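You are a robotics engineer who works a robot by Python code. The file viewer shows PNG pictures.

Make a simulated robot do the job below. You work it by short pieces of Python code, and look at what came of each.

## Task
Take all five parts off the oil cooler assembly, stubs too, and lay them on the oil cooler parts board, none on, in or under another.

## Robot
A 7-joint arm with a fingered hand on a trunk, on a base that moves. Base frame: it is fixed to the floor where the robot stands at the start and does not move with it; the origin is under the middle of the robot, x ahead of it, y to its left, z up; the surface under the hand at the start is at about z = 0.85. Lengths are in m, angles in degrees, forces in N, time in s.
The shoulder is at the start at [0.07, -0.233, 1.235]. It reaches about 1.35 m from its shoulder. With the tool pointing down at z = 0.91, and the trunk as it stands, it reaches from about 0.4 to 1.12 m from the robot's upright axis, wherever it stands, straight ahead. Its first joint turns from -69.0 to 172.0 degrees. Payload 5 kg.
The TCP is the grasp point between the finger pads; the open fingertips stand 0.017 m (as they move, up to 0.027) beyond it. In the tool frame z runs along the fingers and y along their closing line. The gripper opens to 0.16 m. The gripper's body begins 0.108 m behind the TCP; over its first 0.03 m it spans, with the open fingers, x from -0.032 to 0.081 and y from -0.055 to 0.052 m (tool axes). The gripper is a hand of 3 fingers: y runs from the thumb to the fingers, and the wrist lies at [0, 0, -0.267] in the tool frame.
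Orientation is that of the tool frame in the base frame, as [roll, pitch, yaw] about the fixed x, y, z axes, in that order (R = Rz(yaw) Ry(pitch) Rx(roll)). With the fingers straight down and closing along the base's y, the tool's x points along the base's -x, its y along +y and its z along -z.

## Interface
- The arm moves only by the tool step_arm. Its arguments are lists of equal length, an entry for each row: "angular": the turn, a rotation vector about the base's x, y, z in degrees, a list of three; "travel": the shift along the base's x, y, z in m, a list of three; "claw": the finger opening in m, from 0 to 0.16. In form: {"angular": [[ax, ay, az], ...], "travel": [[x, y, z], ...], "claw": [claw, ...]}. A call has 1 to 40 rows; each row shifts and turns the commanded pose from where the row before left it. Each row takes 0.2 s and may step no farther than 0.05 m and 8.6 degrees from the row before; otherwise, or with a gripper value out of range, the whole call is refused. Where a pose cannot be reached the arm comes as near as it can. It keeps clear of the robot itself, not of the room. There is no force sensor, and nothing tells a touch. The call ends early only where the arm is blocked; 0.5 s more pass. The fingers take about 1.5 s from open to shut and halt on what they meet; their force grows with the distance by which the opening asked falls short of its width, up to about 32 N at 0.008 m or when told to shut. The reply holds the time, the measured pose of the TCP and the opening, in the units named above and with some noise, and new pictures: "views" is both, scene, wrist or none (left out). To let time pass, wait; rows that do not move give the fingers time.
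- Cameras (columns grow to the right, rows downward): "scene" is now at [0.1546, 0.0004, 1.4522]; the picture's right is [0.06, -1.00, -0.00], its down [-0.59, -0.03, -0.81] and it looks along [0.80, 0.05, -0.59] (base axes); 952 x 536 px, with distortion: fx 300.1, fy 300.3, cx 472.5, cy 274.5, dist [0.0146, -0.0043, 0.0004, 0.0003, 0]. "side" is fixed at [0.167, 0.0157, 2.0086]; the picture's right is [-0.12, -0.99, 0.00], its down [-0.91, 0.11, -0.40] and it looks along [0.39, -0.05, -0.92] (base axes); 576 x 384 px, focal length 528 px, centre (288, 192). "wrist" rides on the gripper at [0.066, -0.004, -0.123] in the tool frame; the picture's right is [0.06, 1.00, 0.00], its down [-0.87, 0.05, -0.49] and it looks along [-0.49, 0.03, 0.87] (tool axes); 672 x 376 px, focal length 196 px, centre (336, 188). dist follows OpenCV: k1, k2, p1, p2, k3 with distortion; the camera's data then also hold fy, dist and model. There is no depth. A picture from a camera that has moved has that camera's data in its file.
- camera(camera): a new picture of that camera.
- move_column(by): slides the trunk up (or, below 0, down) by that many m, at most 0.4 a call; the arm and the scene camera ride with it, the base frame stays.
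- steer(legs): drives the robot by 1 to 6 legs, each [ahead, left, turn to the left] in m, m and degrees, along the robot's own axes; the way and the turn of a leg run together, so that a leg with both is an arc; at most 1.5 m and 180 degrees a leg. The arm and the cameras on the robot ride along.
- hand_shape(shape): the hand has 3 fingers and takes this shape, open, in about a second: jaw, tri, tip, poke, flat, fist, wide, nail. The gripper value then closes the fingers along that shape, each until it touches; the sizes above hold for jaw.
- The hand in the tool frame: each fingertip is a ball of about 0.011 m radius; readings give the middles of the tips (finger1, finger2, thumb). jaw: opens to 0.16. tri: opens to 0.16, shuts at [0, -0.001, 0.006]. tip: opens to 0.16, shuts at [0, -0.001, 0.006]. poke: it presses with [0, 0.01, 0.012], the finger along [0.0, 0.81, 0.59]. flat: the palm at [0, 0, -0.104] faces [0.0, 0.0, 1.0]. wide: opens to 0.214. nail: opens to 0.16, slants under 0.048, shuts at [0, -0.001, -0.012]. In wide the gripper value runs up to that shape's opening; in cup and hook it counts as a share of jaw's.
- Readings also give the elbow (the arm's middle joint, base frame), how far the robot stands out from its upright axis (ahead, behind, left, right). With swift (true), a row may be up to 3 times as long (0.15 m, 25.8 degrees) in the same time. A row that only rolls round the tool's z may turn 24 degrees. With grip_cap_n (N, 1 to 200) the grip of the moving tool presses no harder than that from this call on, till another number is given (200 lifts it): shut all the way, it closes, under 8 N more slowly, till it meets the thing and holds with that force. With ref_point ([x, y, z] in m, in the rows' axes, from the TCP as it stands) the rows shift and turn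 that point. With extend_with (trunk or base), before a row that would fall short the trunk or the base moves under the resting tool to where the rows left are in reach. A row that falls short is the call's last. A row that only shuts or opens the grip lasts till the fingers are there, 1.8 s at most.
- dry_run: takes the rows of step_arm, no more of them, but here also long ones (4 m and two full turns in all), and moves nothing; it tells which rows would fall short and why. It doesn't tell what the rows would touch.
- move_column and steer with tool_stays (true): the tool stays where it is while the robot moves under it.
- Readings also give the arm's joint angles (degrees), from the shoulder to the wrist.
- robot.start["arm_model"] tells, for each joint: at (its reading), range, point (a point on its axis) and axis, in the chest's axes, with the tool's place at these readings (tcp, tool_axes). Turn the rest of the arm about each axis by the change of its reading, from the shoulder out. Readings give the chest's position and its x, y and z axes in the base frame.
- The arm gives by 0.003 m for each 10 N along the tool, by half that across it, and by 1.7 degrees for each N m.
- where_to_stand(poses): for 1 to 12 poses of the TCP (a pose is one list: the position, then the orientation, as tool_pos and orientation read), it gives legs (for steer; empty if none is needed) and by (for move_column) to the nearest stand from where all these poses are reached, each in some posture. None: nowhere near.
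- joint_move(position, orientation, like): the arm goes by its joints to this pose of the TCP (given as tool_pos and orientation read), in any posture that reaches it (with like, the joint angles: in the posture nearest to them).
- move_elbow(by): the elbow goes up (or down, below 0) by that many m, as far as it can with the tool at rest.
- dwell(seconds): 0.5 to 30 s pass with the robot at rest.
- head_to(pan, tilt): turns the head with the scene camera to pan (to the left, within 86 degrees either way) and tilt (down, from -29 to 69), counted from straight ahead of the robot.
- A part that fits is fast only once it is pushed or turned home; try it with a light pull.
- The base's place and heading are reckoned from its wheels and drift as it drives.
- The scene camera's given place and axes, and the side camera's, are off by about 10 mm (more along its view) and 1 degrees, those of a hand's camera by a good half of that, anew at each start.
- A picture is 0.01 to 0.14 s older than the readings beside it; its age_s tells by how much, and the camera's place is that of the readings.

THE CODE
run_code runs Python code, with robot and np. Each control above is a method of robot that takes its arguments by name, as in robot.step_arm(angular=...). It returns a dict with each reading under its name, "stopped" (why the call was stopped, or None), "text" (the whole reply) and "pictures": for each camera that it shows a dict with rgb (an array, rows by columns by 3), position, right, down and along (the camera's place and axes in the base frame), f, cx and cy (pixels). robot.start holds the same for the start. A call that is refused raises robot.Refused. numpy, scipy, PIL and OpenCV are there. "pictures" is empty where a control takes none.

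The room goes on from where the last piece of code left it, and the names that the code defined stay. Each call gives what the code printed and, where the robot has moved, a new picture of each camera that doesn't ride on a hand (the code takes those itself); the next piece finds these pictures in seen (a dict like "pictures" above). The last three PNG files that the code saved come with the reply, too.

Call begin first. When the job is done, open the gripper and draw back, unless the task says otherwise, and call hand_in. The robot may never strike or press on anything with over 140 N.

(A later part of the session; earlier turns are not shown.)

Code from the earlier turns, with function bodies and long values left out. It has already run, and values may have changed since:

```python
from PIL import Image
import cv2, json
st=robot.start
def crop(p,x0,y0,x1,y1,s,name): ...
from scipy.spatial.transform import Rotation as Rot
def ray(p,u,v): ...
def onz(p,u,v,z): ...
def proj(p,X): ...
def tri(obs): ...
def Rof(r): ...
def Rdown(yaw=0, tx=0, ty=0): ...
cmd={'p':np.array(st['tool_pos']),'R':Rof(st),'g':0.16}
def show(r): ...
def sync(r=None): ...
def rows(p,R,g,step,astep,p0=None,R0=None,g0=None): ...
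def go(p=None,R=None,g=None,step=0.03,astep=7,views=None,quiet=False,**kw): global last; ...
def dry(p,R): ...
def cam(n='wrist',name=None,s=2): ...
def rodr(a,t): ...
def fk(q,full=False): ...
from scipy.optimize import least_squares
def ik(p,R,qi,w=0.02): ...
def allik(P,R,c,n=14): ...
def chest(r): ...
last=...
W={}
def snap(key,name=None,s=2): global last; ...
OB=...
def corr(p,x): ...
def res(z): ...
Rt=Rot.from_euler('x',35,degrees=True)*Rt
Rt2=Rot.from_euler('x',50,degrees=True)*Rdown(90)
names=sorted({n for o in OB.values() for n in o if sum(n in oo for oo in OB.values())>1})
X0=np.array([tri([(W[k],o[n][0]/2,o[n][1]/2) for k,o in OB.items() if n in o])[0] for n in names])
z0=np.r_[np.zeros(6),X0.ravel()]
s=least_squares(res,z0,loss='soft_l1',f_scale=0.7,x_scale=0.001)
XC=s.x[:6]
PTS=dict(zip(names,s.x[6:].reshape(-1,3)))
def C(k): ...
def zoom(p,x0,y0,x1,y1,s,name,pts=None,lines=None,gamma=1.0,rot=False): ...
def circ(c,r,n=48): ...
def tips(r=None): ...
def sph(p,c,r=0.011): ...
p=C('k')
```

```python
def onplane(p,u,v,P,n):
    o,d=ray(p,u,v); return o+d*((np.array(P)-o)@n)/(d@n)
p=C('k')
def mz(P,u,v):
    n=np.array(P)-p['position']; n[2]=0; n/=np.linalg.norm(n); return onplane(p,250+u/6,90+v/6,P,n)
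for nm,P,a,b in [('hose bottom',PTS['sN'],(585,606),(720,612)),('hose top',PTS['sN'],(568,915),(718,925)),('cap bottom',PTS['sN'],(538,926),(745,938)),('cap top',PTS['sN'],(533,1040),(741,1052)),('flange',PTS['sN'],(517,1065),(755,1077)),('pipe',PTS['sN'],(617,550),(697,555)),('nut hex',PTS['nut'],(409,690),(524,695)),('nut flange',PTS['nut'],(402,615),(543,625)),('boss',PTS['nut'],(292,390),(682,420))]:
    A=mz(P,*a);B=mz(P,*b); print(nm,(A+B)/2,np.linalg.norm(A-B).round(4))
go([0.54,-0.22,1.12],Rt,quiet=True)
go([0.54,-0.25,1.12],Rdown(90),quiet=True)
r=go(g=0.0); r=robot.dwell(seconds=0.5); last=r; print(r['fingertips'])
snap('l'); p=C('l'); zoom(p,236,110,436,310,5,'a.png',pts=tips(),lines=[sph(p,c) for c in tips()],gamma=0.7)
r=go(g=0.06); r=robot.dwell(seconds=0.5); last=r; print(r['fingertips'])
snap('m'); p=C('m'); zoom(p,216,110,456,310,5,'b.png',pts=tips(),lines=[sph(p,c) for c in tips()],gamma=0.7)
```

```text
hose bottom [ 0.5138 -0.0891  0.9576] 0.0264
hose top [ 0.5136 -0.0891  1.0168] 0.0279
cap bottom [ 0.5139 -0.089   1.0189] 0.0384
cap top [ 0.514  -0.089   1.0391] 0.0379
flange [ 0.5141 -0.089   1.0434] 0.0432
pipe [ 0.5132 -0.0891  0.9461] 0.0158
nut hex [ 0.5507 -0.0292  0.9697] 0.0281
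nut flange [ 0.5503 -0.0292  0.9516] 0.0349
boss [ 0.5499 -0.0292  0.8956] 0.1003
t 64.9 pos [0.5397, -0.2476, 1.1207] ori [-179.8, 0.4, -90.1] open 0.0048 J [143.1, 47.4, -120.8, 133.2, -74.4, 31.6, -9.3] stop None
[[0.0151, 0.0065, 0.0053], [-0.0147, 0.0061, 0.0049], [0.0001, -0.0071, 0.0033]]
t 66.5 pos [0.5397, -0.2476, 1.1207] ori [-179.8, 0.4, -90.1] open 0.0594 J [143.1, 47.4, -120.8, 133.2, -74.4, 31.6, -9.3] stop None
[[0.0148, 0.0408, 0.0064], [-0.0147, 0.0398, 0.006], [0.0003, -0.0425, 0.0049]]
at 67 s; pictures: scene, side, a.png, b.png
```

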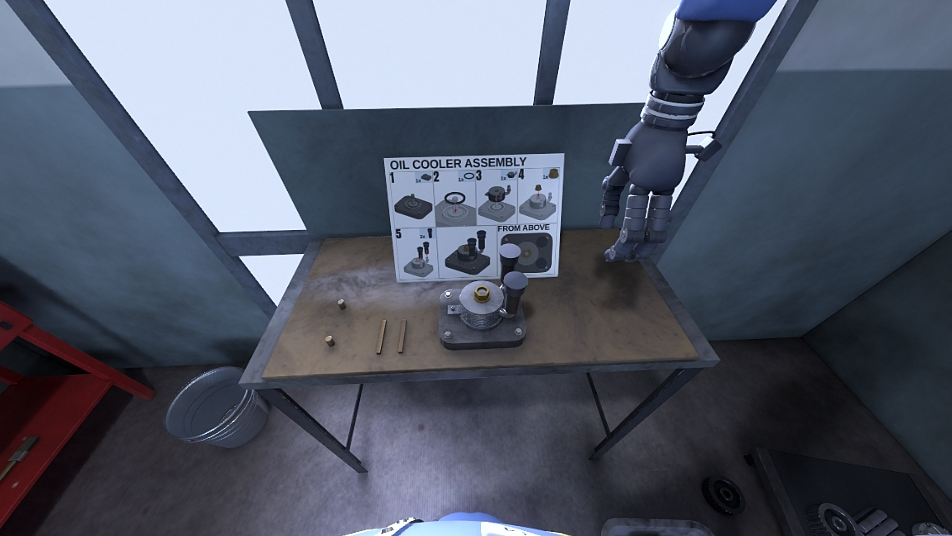

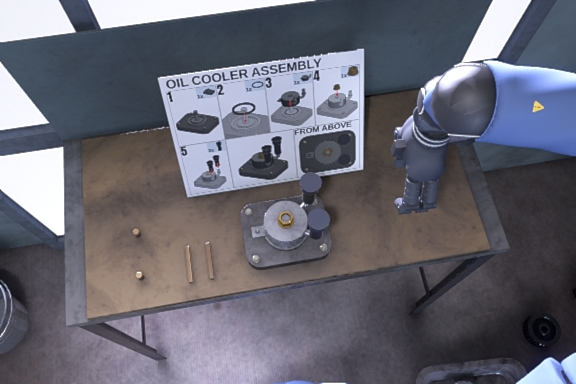

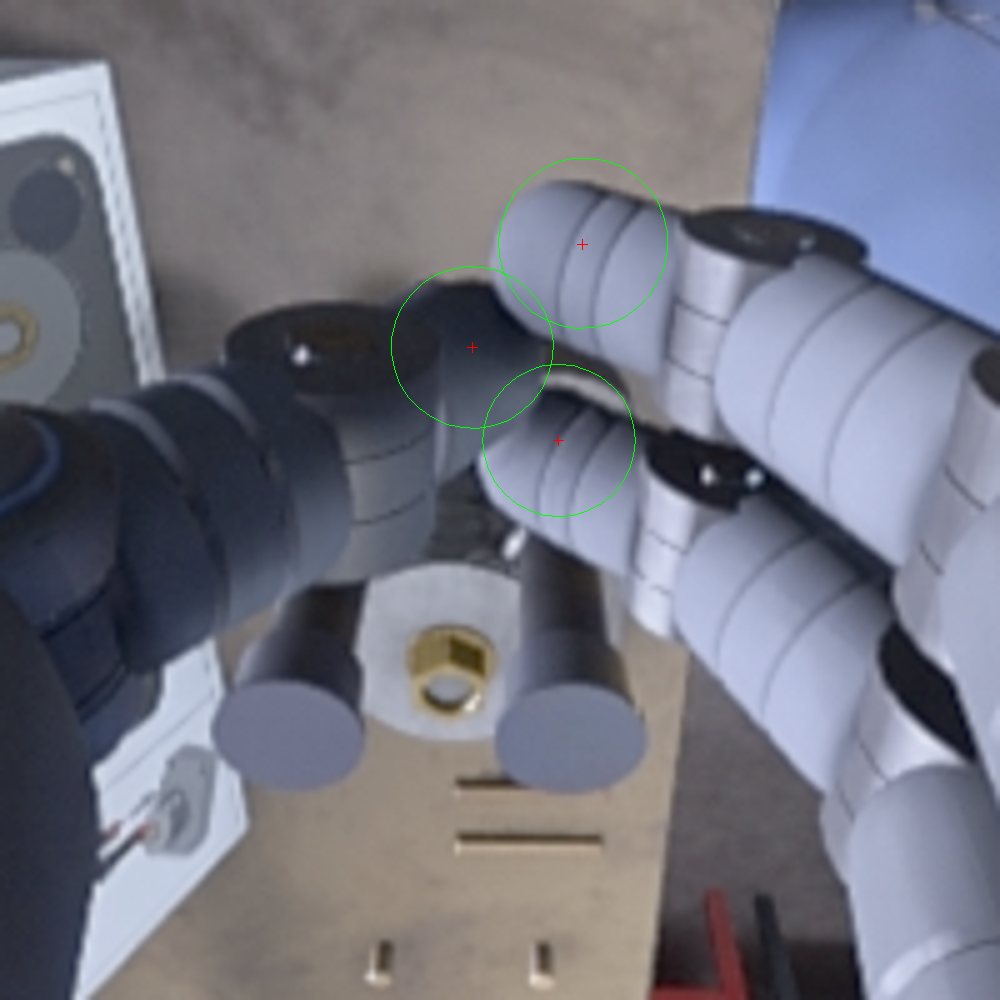

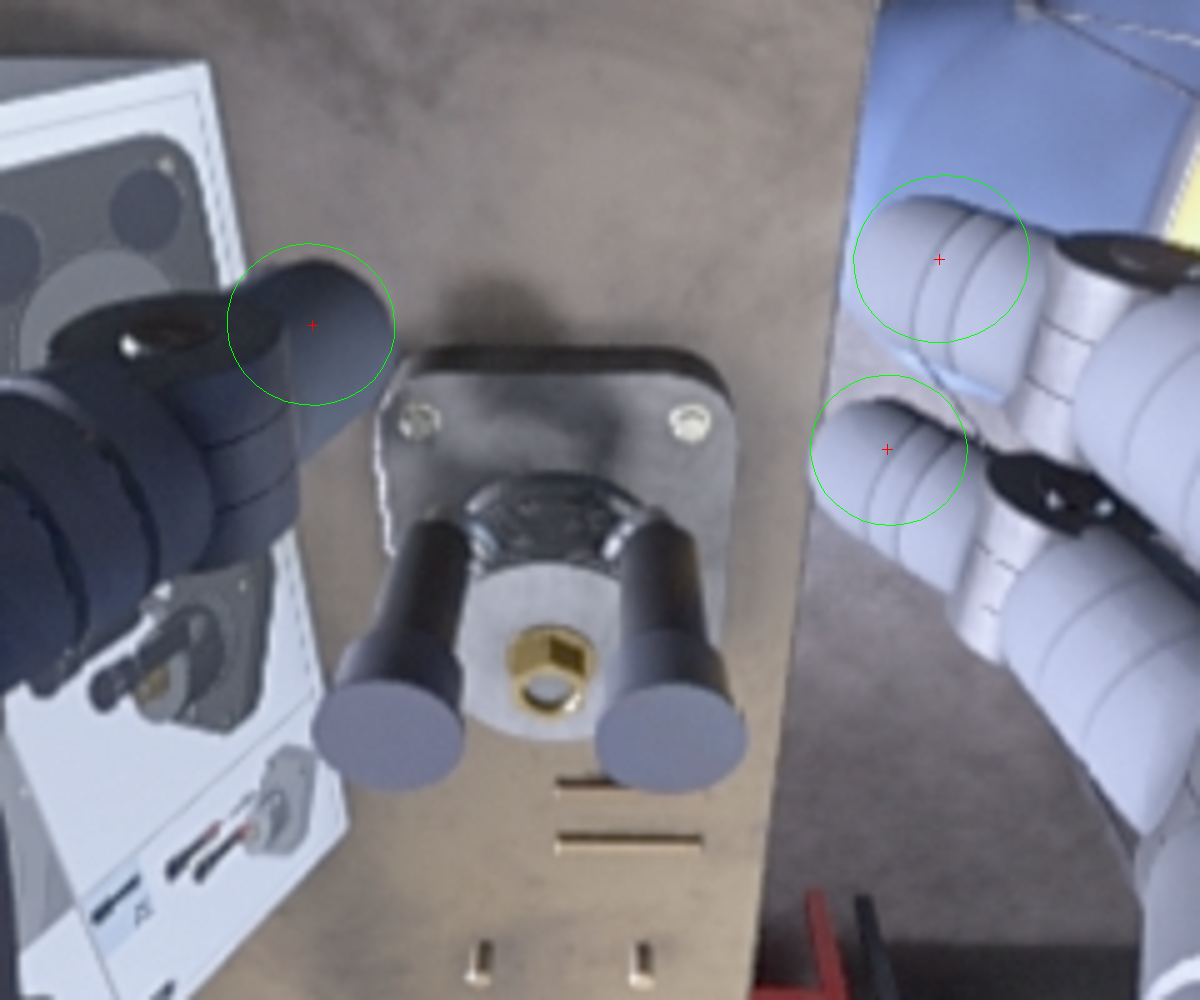

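```python
def fix(n=2,tol=0.0006,atol=0.3,z=True,quiet=True):
    global last
    for i in range(n):
        e=cmd['p']-np.array(last['tool_pos']); a=(cmd['R']*Rof(last).inv()).as_rotvec(degrees=True)
        if not z: e[2]=0
        if np.linalg.norm(e)<tol and np.linalg.norm(a)<atol: break
        if np.linalg.norm(e)>0.01 or np.linalg.norm(a)>3: print('large error',e,a); break
        last=robot.step_arm(angular=[list(map(float,a))],travel=[list(map(float,e))],claw=[float(cmd['g'])])
    if not quiet: show(last)
def wait(t=0.5):
    global last
    last=robot.dwell(seconds=t); return last
sN=PTS['sN'].copy(); sF=PTS['sF'].copy(); NUT=PTS['nut'].copy()
Y0=3
go([0.53,-0.15,1.12],Rdown(Y0),g=0.075)
go([sN[0],sN[1]-0.0015,1.085]); fix(quiet=False)
snap('n'); p=C('n'); zoom(p,216,90,456,310,4,'a.png',pts=list(tips())+[sN,sF,NUT],lines=[circ(sN,0.0215),circ(sF,0.0215)],gamma=0.8)
go([sN[0],sN[1]-0.0015,1.033],step=0.015); fix(quiet=False)
snap('o'); p=C('o'); zoom(p,216,90,456,310,4,'b.png',pts=list(tips())+[sN,sF,NUT],lines=[circ(sN,0.0215),circ(sF,0.0215)],gamma=0.8)
```

```text
t 70.1 pos [0.5298, -0.1491, 1.1191] ori [-179.8, 0.1, -177.3] open 0.0742 J [138.4, 37.8, -113.3, 133.5, -70.2, 32.3, 90.8] stop None
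t 71.2 pos [0.5137, -0.0918, 1.0857] ori [-179.6, 0.1, -177.2] open 0.0742 J [134.1, 31.5, -110.6, 135.1, -66.7, 28.6, 99.8] stop None
t 72.3 pos [0.5141, -0.0895, 1.085] ori [179.8, -0.1, -176.7] open 0.0742 J [133.7, 31.9, -110.5, 135.1, -66.3, 28.3, 99.3] stop None
t 73.4 pos [0.5149, -0.09, 1.0317] ori [179.8, -0.2, -176.7] open 0.0742 J [129.5, 30.9, -112.9, 136.3, -64.8, 22.0, 100.2] stop None
t 74.3 pos [0.5131, -0.0899, 1.033] ori [-179.8, -0.1, -177.1] open 0.0742 J [129.5, 30.7, -112.8, 136.3, -65.1, 22.2, 100.9] stop None
at 74 s; pictures: scene, side, a.png, b.png
```

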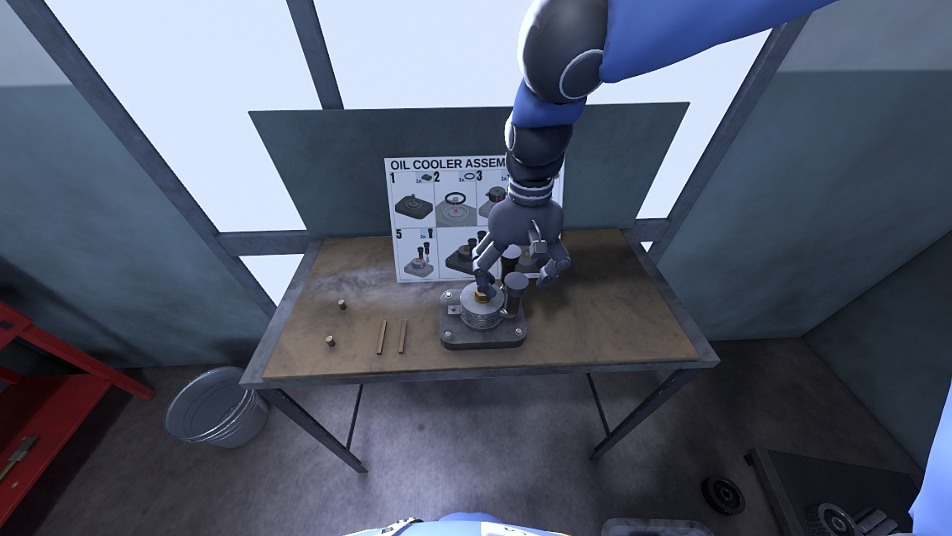

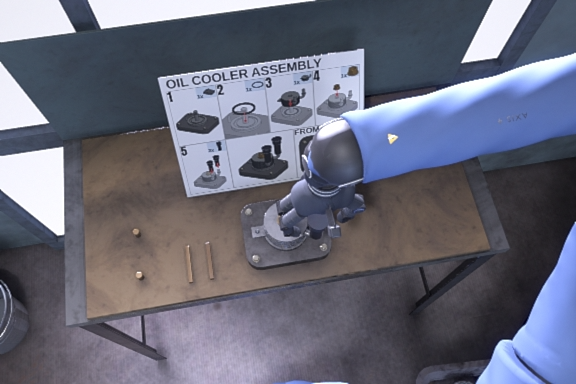

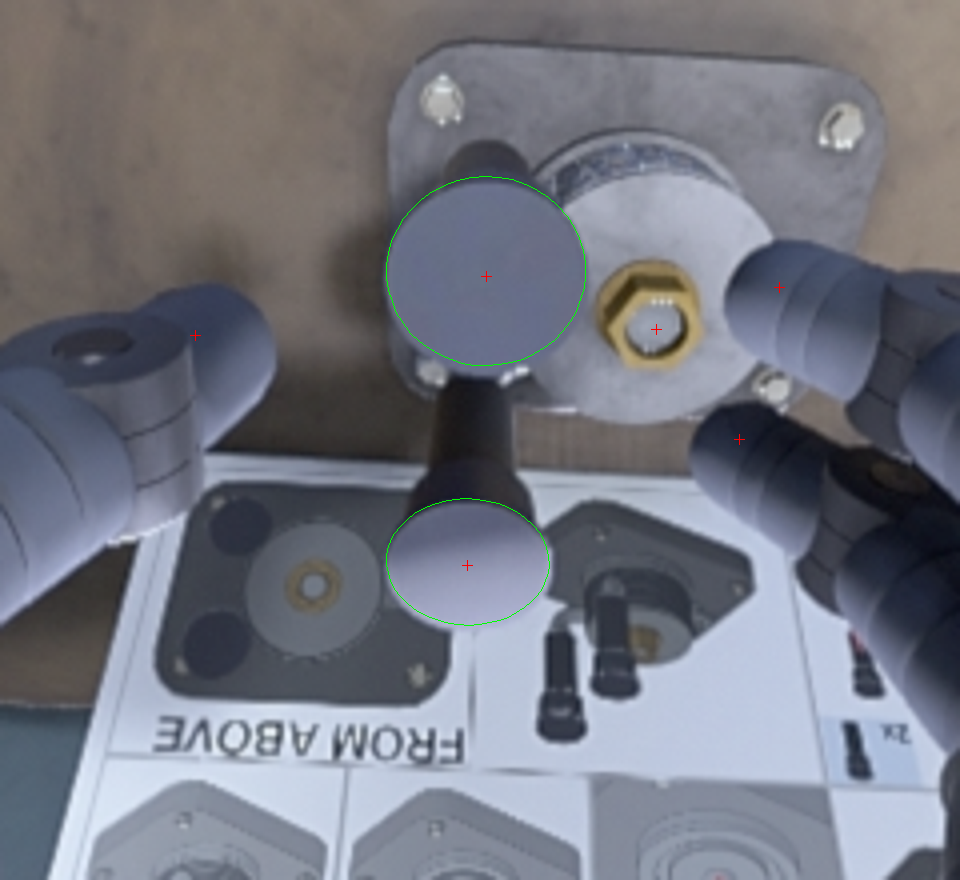

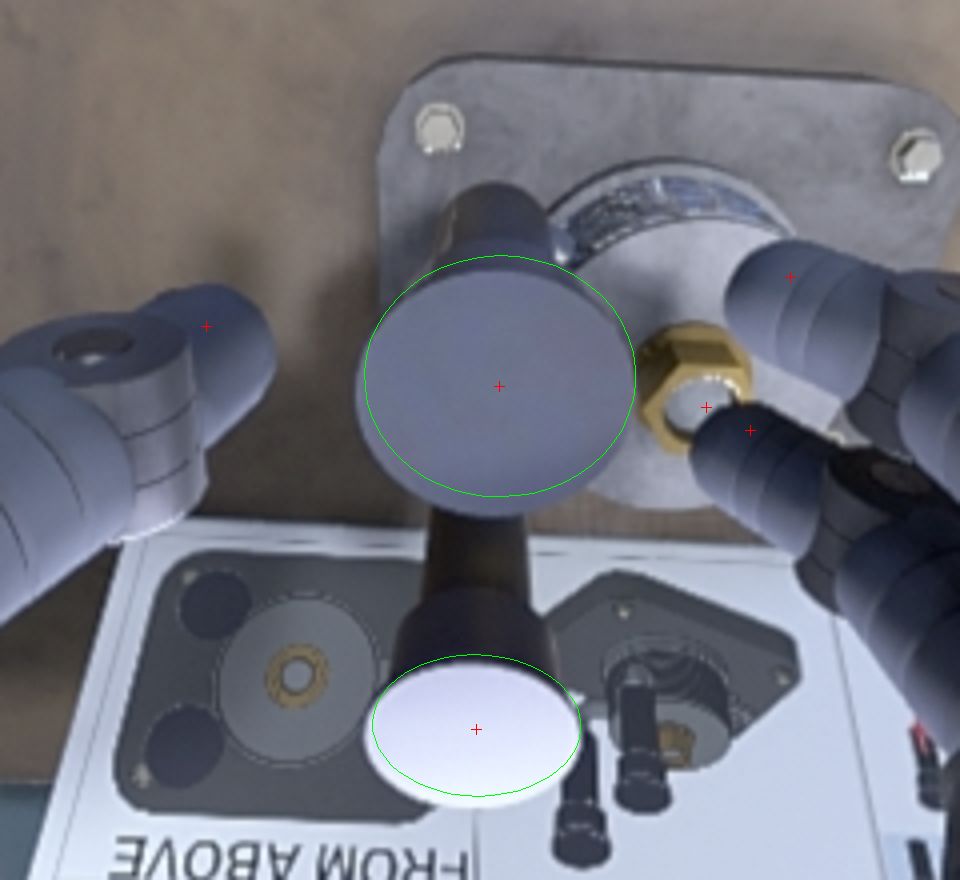

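```python
for i in range(3):
    wait(0.5); show(last)
    r=robot.camera(camera='wrist'); p=r['pictures']['wrist']; print(p['position'],p['along'],r['text'][:100])
print(W['o']['position'],W['o']['along'])
for k in 'no':
    pass
p=W['o']; M=np.stack([p['right'],p['down'],p['along']],1)
print(Rof(last).inv().apply(p['position']-np.array(last['tool_pos'])), Rof(last).inv().as_matrix()@M)
p=st['pictures']['wrist']; M=np.stack([p['right'],p['down'],p['along']],1)
print(Rof(st).inv().apply(p['position']-np.array(st['tool_pos'])), Rof(st).inv().as_matrix()@M)
```

```text
t 74.8 pos [0.5132, -0.0901, 1.0327] ori [-179.9, -0.2, -176.7] open 0.0742 J [129.5, 30.8, -112.8, 136.3, -65.1, 22.3, 100.2] stop None
[ 0.4485 -0.0981  1.1559] [ 0.4834  0.0555 -0.8736] taken
t 75.3 pos [0.5133, -0.0901, 1.0328] ori [-179.9, -0.2, -176.7] open 0.0742 J [129.5, 30.8, -112.8, 136.3, -65.1, 22.3, 100.3] stop None
[ 0.4485 -0.098   1.1559] [ 0.4836  0.0552 -0.8736] taken
t 75.8 pos [0.5133, -0.0901, 1.0328] ori [-179.9, -0.2, -176.7] open 0.0742 J [129.5, 30.8, -112.8, 136.3, -65.1, 22.3, 100.3] stop None
[ 0.4485 -0.098   1.1559] [ 0.4836  0.0552 -0.8736] taken
[ 0.4482 -0.0973  1.1573] [ 0.4861  0.0521 -0.8723]
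[ 0.0658 -0.0037 -0.1243] [[ 0.0526 -0.8694 -0.4913]
 [ 0.9987  0.046   0.0256]
 [ 0.0003 -0.4919  0.8705]]
[ 0.0672 -0.0033 -0.1224] [[ 0.0619 -0.8698 -0.4895]
 [ 0.9981  0.0535  0.0313]
 [-0.001  -0.4905  0.8715]]
at 76 s; pictures: scene, side
```

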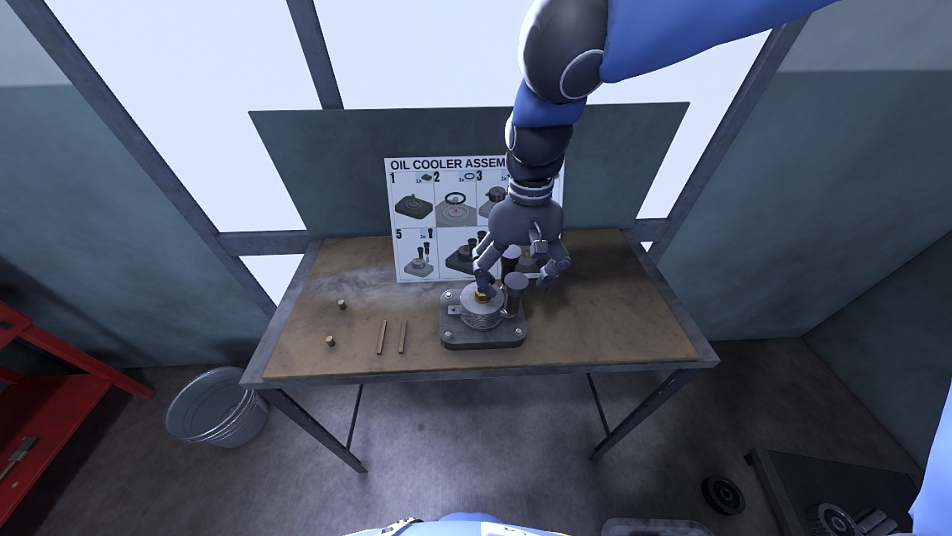

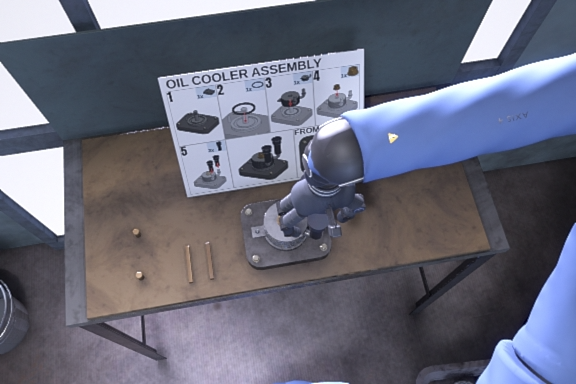

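```python
def uz(d,x0,y0,s): return {k:(2*(x0+u/s),2*(y0+v/s)) for k,(u,v) in d.items()}
OB['n']=uz(dict(sN=(485.5,281.5),sF=(468,567),nut=(657,329),bNR=(441,100),bNL=(842,125),bFL=(772,388)),216,90,4)
OB['o']=uz(dict(sN=(495,403),sF=(473,738),nut=(706,410),bNR=(440,129),bNL=(917,157)),216,90,4)
OB['m']=uz(dict(sN=(671,740),sF=(389,738),nut=(549,688),bNR=(690,423),bFR=(420,423)),216,110,5)
# nominal camera in tool frame
camT=dict(position=np.array([0.066,-0.004,-0.123]),right=np.array([0.057,0.998,0.0]),down=np.array([-0.8696,0.0497,-0.4912]),along=np.array([-0.4904,0.0285,0.871]),f=196.5,cx=336.,cy=188.)
FT=np.array([[0.0148,0.0408,0.0064],[-0.0147,0.0398,0.006],[0.0003,-0.0425,0.0049]])
FU=np.array([[939-2,259+14],[887-2,449+17],[312-2,325+11]])/5+[216,110]
keys=list(OB)
def res2(z):
    x=z[:6];X=z[6:6+3*len(names)].reshape(-1,3);N=z[6+3*len(names):].reshape(-1,6);out=[]
    for i,(k,o) in enumerate(OB.items()):
        p=corr(W[k],x+N[i]); ns=[n for n in o if n in names]
        out+=list((proj(p,X[[names.index(n) for n in ns]])-np.array([o[n] for n in ns])/2).ravel()/0.5)
    out+=list((proj(corr(camT,x),FT)-FU).ravel()/1.0)
    return np.r_[out,x[:3]/0.006,x[3:6]/0.012,(N[:,:3]/0.0007).ravel(),(N[:,3:]/0.003).ravel()]
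z0=np.r_[XC,np.array([PTS[n] for n in names]).ravel(),np.zeros(6*len(OB))]
s=least_squares(res2,z0,loss='soft_l1',f_scale=1.5,x_scale=0.001)
XC=s.x[:6]; PTS=dict(zip(names,s.x[6:6+3*len(names)].reshape(-1,3)))
print(s.fun.std(),XC[:3],np.degrees(XC[3:]));print(np.sqrt(np.diag(np.linalg.inv(s.jac.T@s.jac)))[:6])
for n in names: print(n,PTS[n])
print(proj(corr(camT,XC),FT)-FU); CT=corr(camT,XC); print(CT)
```

```text
0.6111129474988289 [-0.0009  0.0015  0.0119] [ 0.9052 -0.5344 -0.3425]
[0.0005 0.0006 0.0011 0.002  0.0023 0.0031]
bFL [0.6004 0.0479 0.8961]
bFR [ 0.6099 -0.1002  0.8958]
bNL [0.4917 0.0412 0.8945]
bNR [ 0.5003 -0.1071  0.8952]
cL [0.4117 0.4028 0.8682]
cR [ 0.4657 -0.479   0.8659]
dw [0.5469 0.0329 0.9153]
nut [ 0.5505 -0.0293  0.9673]
pF [0.5852 0.3006 0.8845]
pN [0.4864 0.2919 0.8873]
sF [ 0.594  -0.0839  1.0385]
sN [ 0.5142 -0.0891  1.0388]
shL [0.6602 0.1843 0.8735]
shR [ 0.6859 -0.2298  0.8712]
[[ 0.5559 -1.4846]
 [ 0.5528 -1.348 ]
 [-2.0842 -0.1706]]
{'position': array([ 0.0588, -0.0044, -0.1133]), 'right': array([0.0579, 0.9983, 0.0108]), 'down': array([-0.8769,  0.056 , -0.4774]), 'along': array([-0.4772,  0.0181,  0.8786]), 'f': 196.5, 'cx': 336.0, 'cy': 188.0}
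at 76 s; pictures: none, as the robot has not moved
```

```python
sN=PTS['sN'].copy(); sF=PTS['sF'].copy(); NUT=PTS['nut'].copy()
go([sN[0],sN[1]-0.0015,1.031],quiet=True)
r=go(g=0.0); wait(0.5); show(last); print(last['fingertips'])
snap('p'); p=C('p'); zoom(p,216,90,456,310,4,'a.png',pts=list(tips())+[sN,sF,NUT],lines=[circ(sN,0.0215),circ(sF,0.0215)],gamma=0.8)
for i in range(3):
    go(cmd['p']+[0,0,0.004],step=0.002); print(cmd['p'],last['fingertips'])
snap('q'); p=C('q'); zoom(p,216,90,456,310,4,'b.png',pts=list(tips())+[sN,sF,NUT],lines=[circ(sN,0.0215),circ(sF,0.0215)],gamma=0.8)
```

```text
t 78.4 pos [0.5129, -0.0906, 1.03] ori [-179.9, -0.3, -176.7] open 0.0331 J [129.3, 30.8, -113.0, 136.3, -65.1, 22.0, 100.2] stop None
t 78.9 pos [0.5129, -0.0907, 1.0299] ori [-179.9, -0.3, -176.7] open 0.0329 J [129.3, 30.8, -112.9, 136.4, -65.0, 22.0, 100.3] stop None
[[0.0144, 0.025, 0.0055], [-0.0147, 0.0261, 0.0067], [0.0, -0.0271, 0.0048]]
t 79.8 pos [0.5132, -0.091, 1.0351] ori [-179.9, -0.2, -176.7] open 0.0329 J [130.2, 30.6, -113.2, 136.3, -64.6, 22.7, 100.3] stop None
[ 0.5142 -0.0906  1.035 ] [[0.0144, 0.025, 0.0055], [-0.0147, 0.0261, 0.0067], [0.0, -0.0272, 0.0035]]
t 80.4 pos [0.5147, -0.0902, 1.0376] ori [-179.9, -0.3, -176.7] open 0.0329 J [130.4, 30.8, -113.1, 136.0, -64.8, 23.2, 100.0] stop None
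[ 0.5142 -0.0906  1.039 ] [[0.0144, 0.025, 0.0055], [-0.0147, 0.0261, 0.0067], [0.0, -0.0272, 0.0035]]
t 81.2 pos [0.5151, -0.0915, 1.0419] ori [-179.9, -0.3, -176.7] open 0.0329 J [130.7, 30.9, -112.8, 135.9, -65.0, 23.7, 99.9] stop None
[ 0.5142 -0.0906  1.043 ] [[0.0144, 0.025, 0.0055], [-0.0147, 0.0261, 0.0067], [0.0, -0.0272, 0.0035]]
at 81 s; pictures: scene, side, a.png, b.png
```

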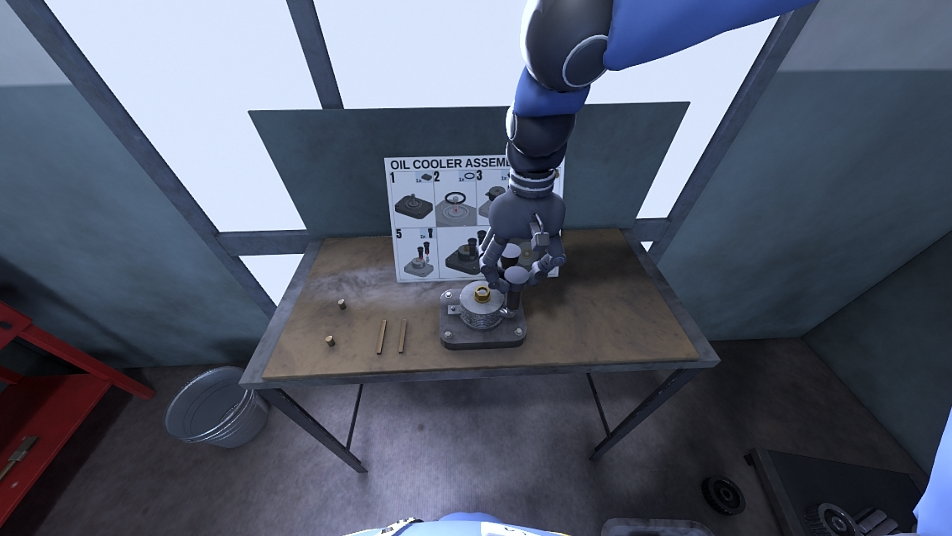

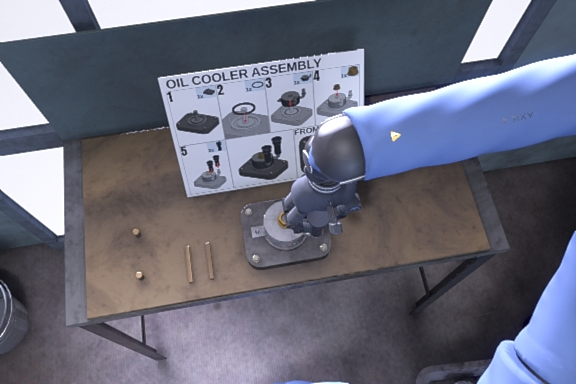

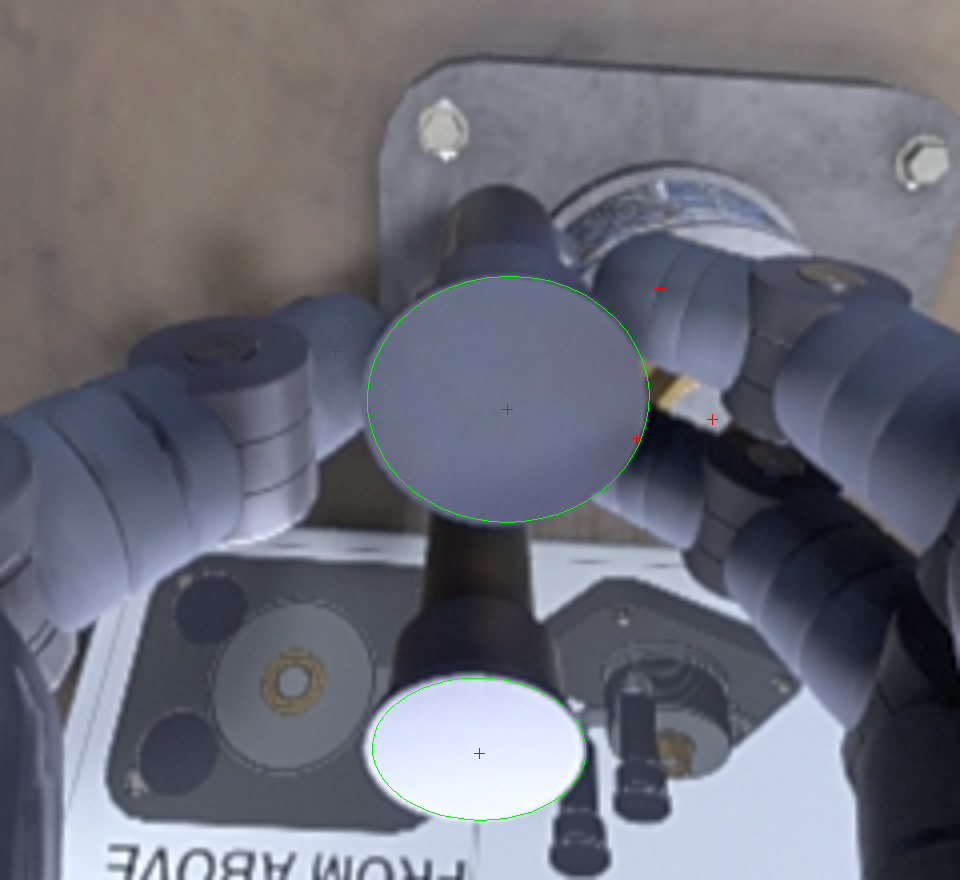

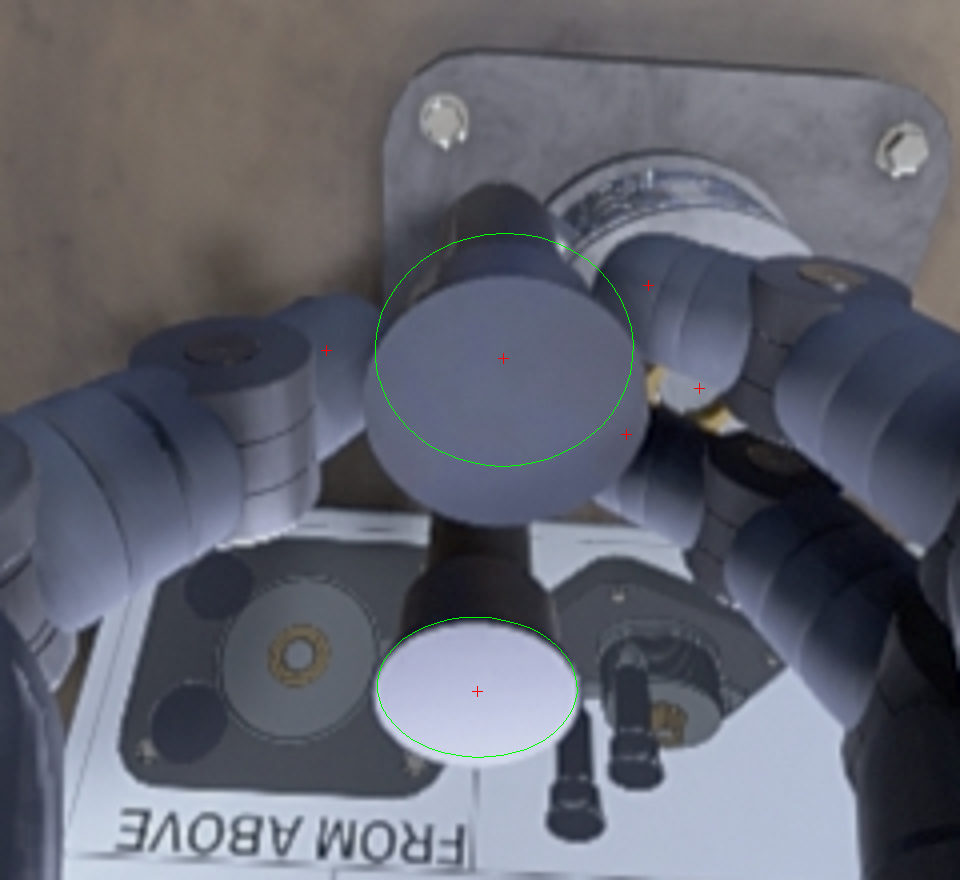

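```python
for i in range(3):
    go(cmd['p']+[0,0,0.01],step=0.003)
go([cmd['p'][0],cmd['p'][1],1.16],step=0.01)
snap('r'); p=C('r'); zoom(p,216,90,456,310,4,'a.png',pts=list(tips())+[sN,sF,NUT],gamma=0.8)
S=cam('scene'); zoom(S,420,120,620,360,4,'b.png',gamma=0.7)
```

```text
t 82.3 pos [0.514, -0.0911, 1.0521] ori [-179.9, -0.2, -176.7] open 0.0329 J [131.4, 31.1, -112.2, 135.7, -65.3, 24.8, 99.8] stop None
t 83.5 pos [0.5138, -0.0915, 1.0636] ori [-179.9, -0.2, -176.7] open 0.0329 J [132.2, 31.4, -111.6, 135.5, -65.8, 26.1, 99.5] stop None
t 84.9 pos [0.5135, -0.0904, 1.0727] ori [-179.9, -0.2, -176.7] open 0.0329 J [133.3, 31.4, -111.6, 135.3, -65.7, 27.3, 99.4] stop None
t 87.1 pos [0.5144, -0.0892, 1.1618] ori [-179.9, -0.2, -176.7] open 0.0331 J [140.0, 32.3, -108.5, 131.6, -68.7, 37.4, 96.1] stop None
at 87 s; pictures: scene, side, a.png, b.png
```

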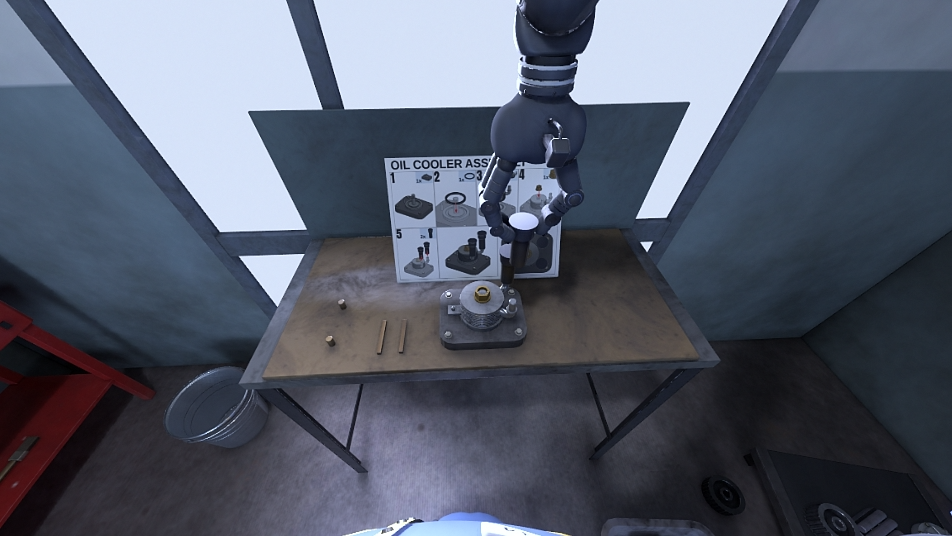

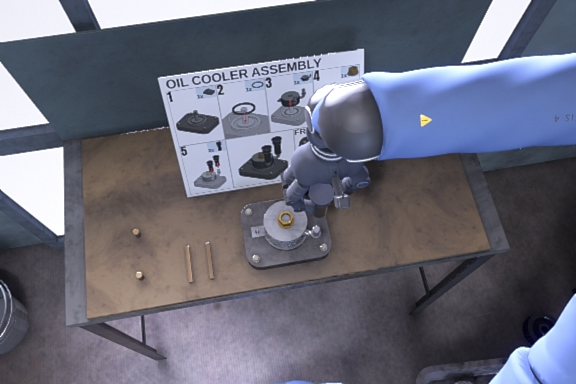

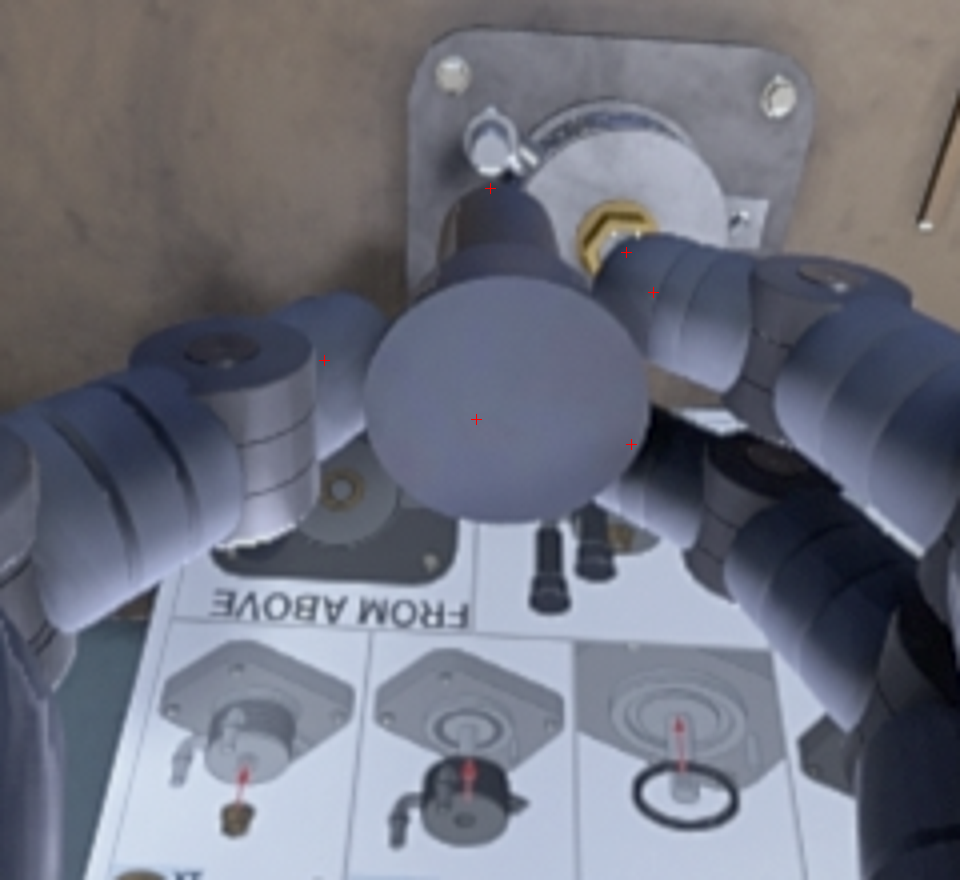

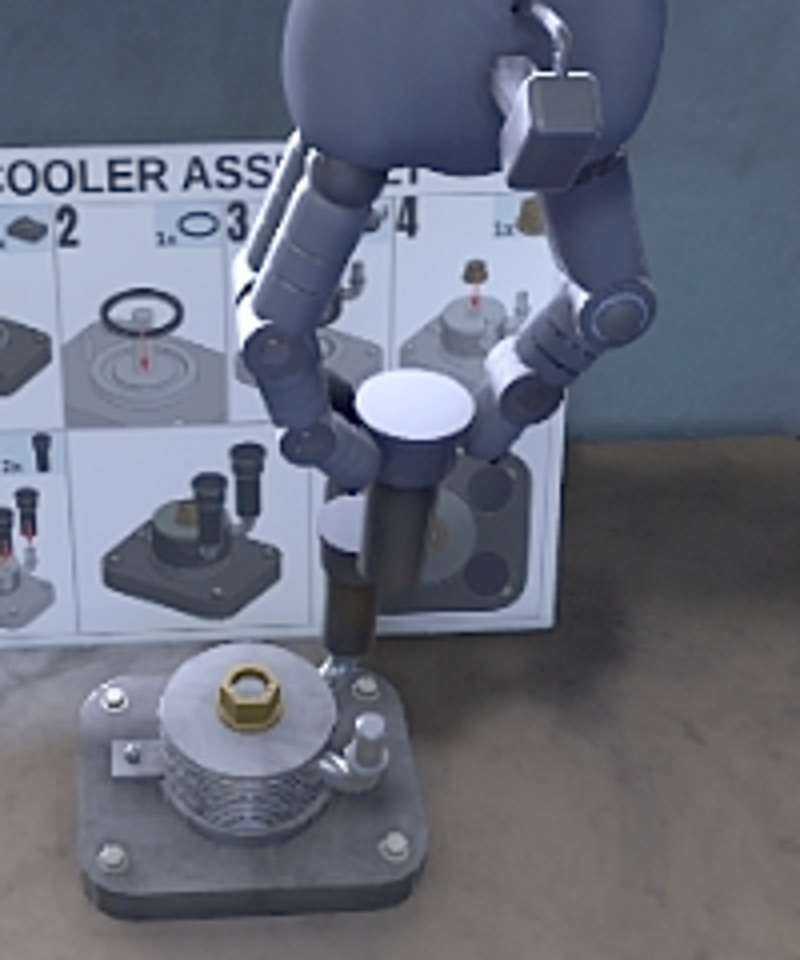

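```python
go([0.52,0.1,1.14],step=0.025,quiet=True)
go([0.56,0.24,1.05],step=0.025); wait(0.5); snap('s')
go([0.62,0.30,1.0],step=0.02); wait(0.5); snap('t')
go([0.60,0.35,1.0],step=0.02); wait(0.5); snap('u')
for k,nm in zip('stu',['a.png','b.png','c.png']):
    p=C(k); zoom(p,216,10,476,250,4,nm,pts=[PTS['pF'],PTS['pN']],gamma=0.8)
```

```text
t 91.3 pos [0.5605, 0.2401, 1.0482] ori [-179.8, -0.3, -176.7] open 0.0329 J [126.6, -2.8, -106.8, 106.7, -61.3, 29.8, 108.4] stop None
t 94.0 pos [0.6194, 0.3006, 1.0004] ori [-179.9, -0.2, -176.7] open 0.0329 J [122.3, -9.8, -111.4, 94.4, -60.3, 29.7, 102.7] stop None
t 95.7 pos [0.5995, 0.3492, 0.9988] ori [-179.8, -0.2, -176.8] open 0.0329 J [122.1, -14.5, -110.0, 90.6, -61.0, 30.7, 104.3] stop None
at 96 s; pictures: scene, side, a.png, b.png, c.png
```

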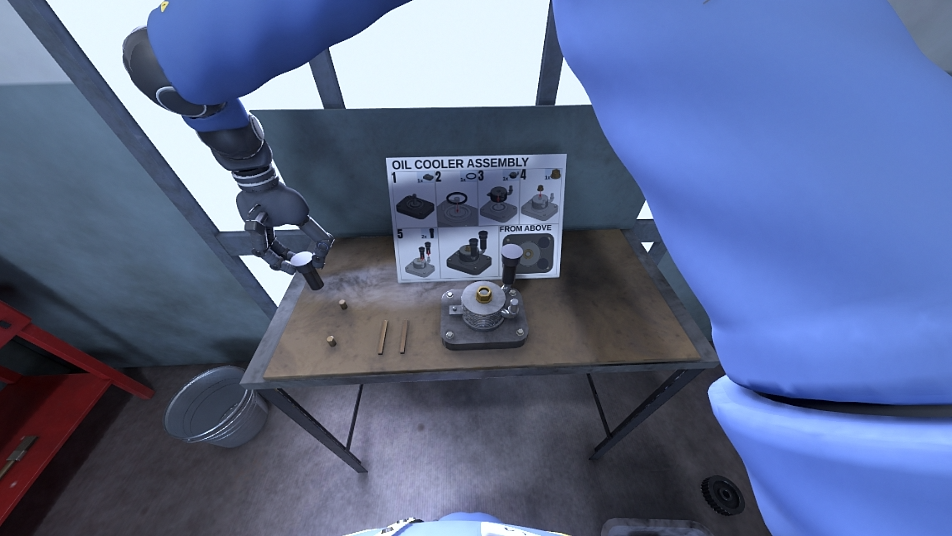

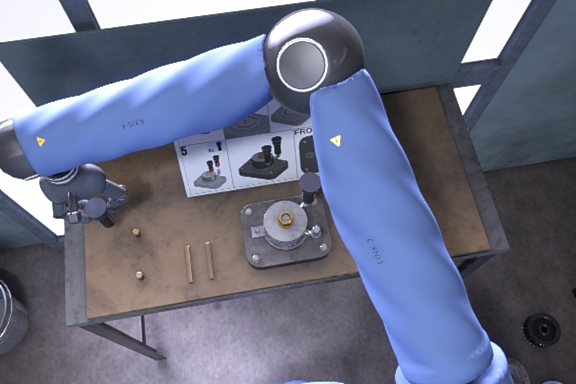

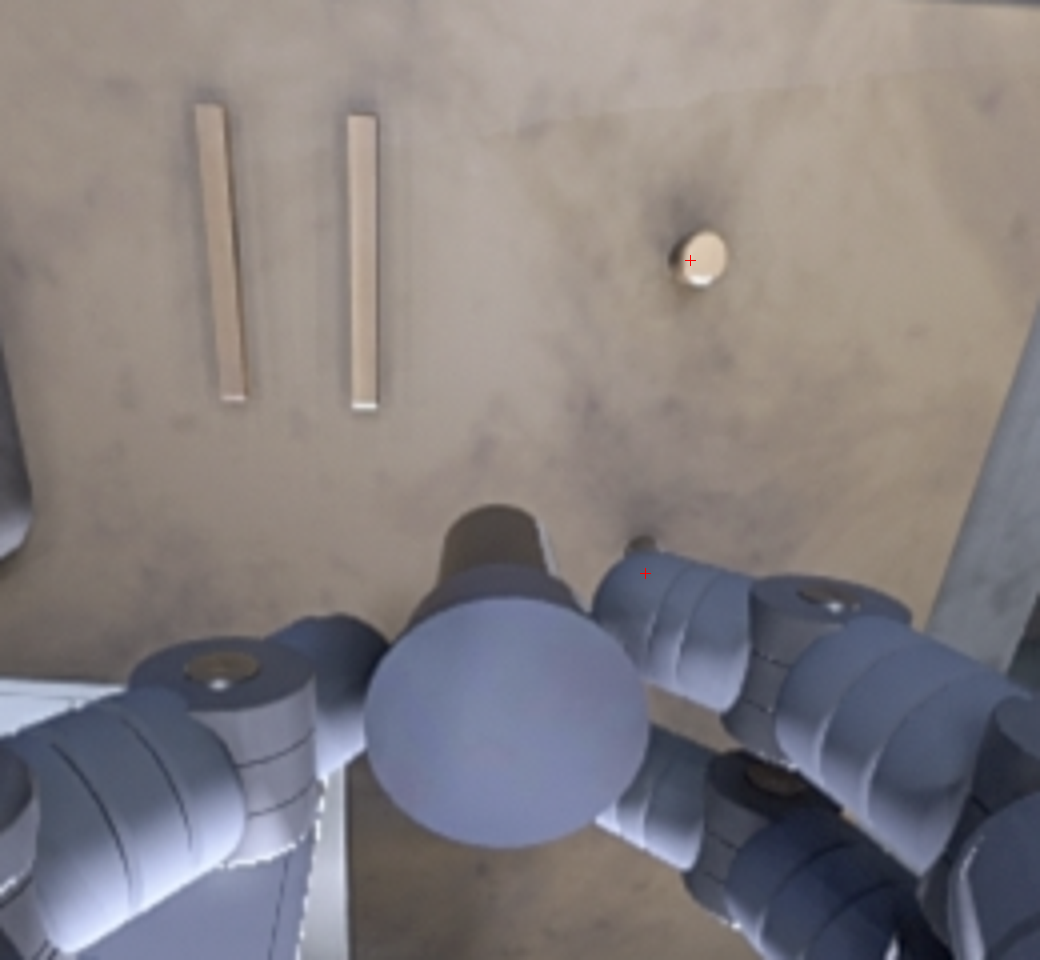

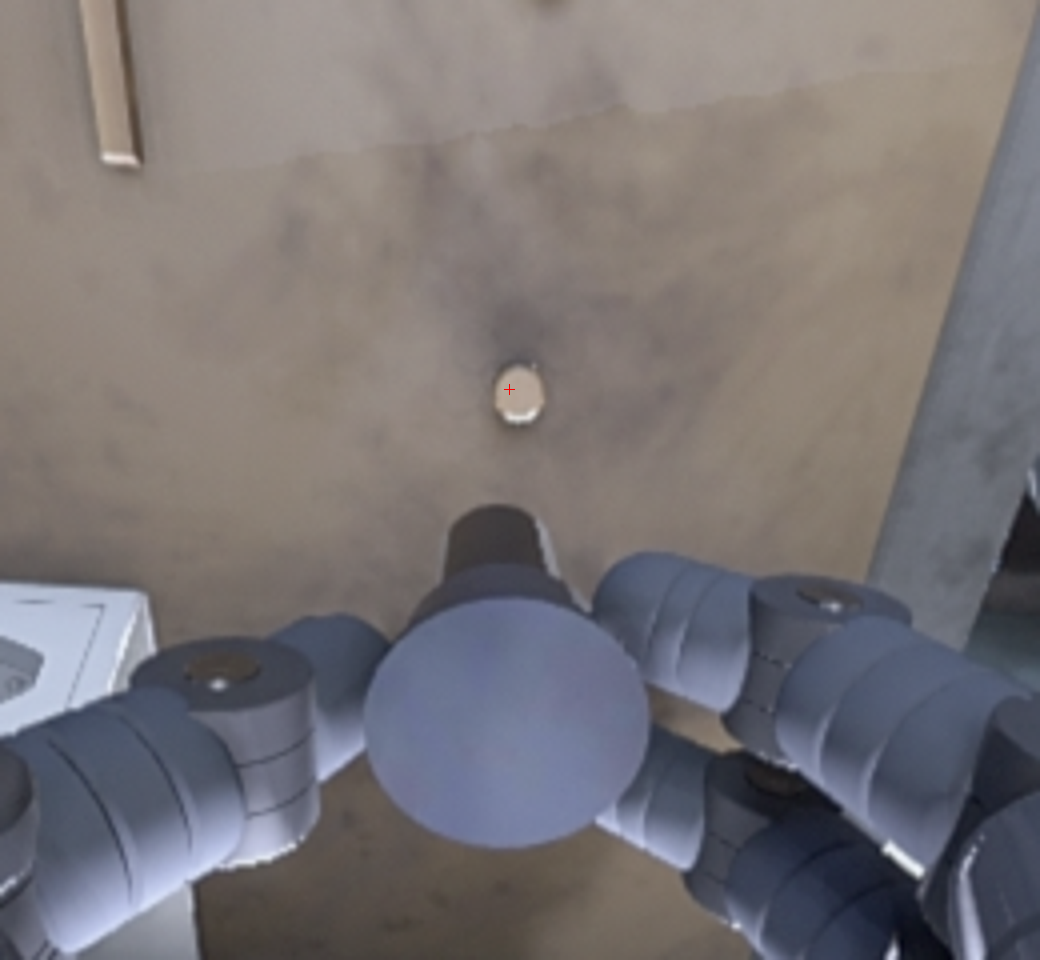

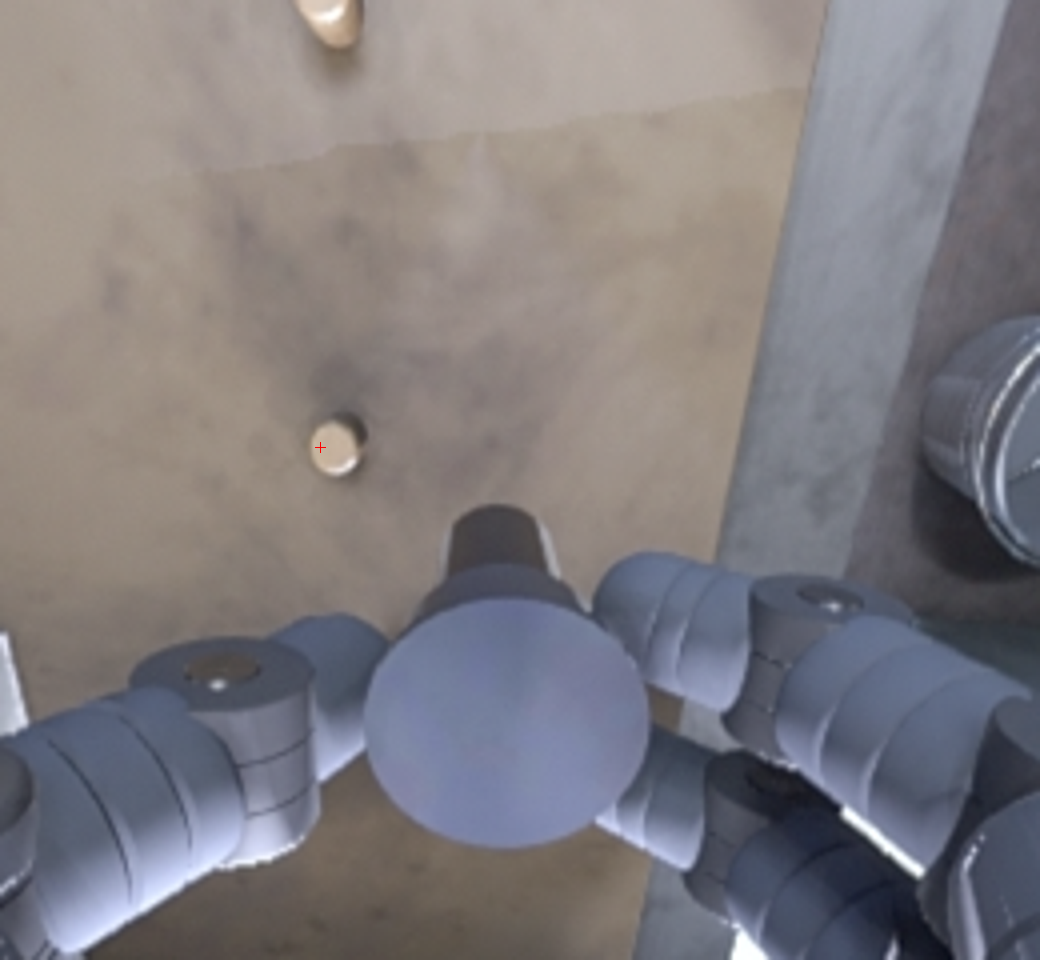

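```python
def U(u,v,x0=216,y0=10,s=4): return (x0+u/s,y0+v/s)
print(tri([(C('t'),*U(520,394)),(C('u'),*U(336,447))]))
print(tri([(C('s'),*U(704,258)),(C('u'),*U(322,0))]))
def ortho(p,c,half,z,res=0.0005):
    n=int(2*half/res); g=(np.arange(n)+.5)*res-half
    Xg,Yg=np.meshgrid(c[0]-g,c[1]-g,indexing='ij')   # up = +x, left = +y
    uv=proj(p,np.stack([Xg.ravel(),Yg.ravel(),np.full(n*n,z)],1)).reshape(n,n,2).astype(np.float32)-0.5
    return cv2.remap(p['rgb'],uv[...,0],uv[...,1],cv2.INTER_CUBIC)
def hp(a): 
    a=cv2.cvtColor(a,cv2.COLOR_RGB2GRAY).astype(np.float32); return cv2.GaussianBlur(a,(0,0),1)-cv2.GaussianBlur(a,(0,0),8)
def zscan(k1,k2,c,half,zs):
    o=[]
    for z in zs:
        a=hp(ortho(C(k1),c,half,z,0.001));b=hp(ortho(C(k2),c,half,z,0.001)); o.append(np.corrcoef(a.ravel(),b.ravel())[0,1])
    return zs[np.argmax(o)].round(4),np.max(o).round(2)
zs=np.arange(0.84,0.89,0.001)
print(zscan('t','u',(0.545,0.32),0.025,zs),zscan('s','u',(0.535,0.27),0.025,zs),zscan('a','b',(0.53,-0.25),0.05,zs),zscan('a','h',(0.53,-0.28),0.05,zs),zscan('c','d',(0.5,0.22),0.025,zs))
# stub in the tool frame
print('top',onz(CT,*U(507,731),-0.009),'near edge of bottom',onz(CT,*U(497,505),0.076))
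p=C('k'); print(onplane(p,250+652/6,90+600/6,sN+[0,-0.0135,0],np.array([0,1.,0])))
```

```text
(array([0.5863, 0.3037, 0.877 ]), [0.0004, 0.0004])
(array([0.4858, 0.2974, 0.877 ]), [0.0014, 0.0014])
(np.float64(0.856), np.float64(0.89)) (np.float64(0.86), np.float64(0.89)) (np.float64(0.863), np.float64(0.94)) (np.float64(0.861), np.float64(0.91)) (np.float64(0.868), np.float64(0.93))
top [-0.001  0.002 -0.009] near edge of bottom [0.0126 0.0003 0.076 ]
[ 0.5159 -0.1026  0.9562]
at 96 s; pictures: none, as the robot has not moved
```

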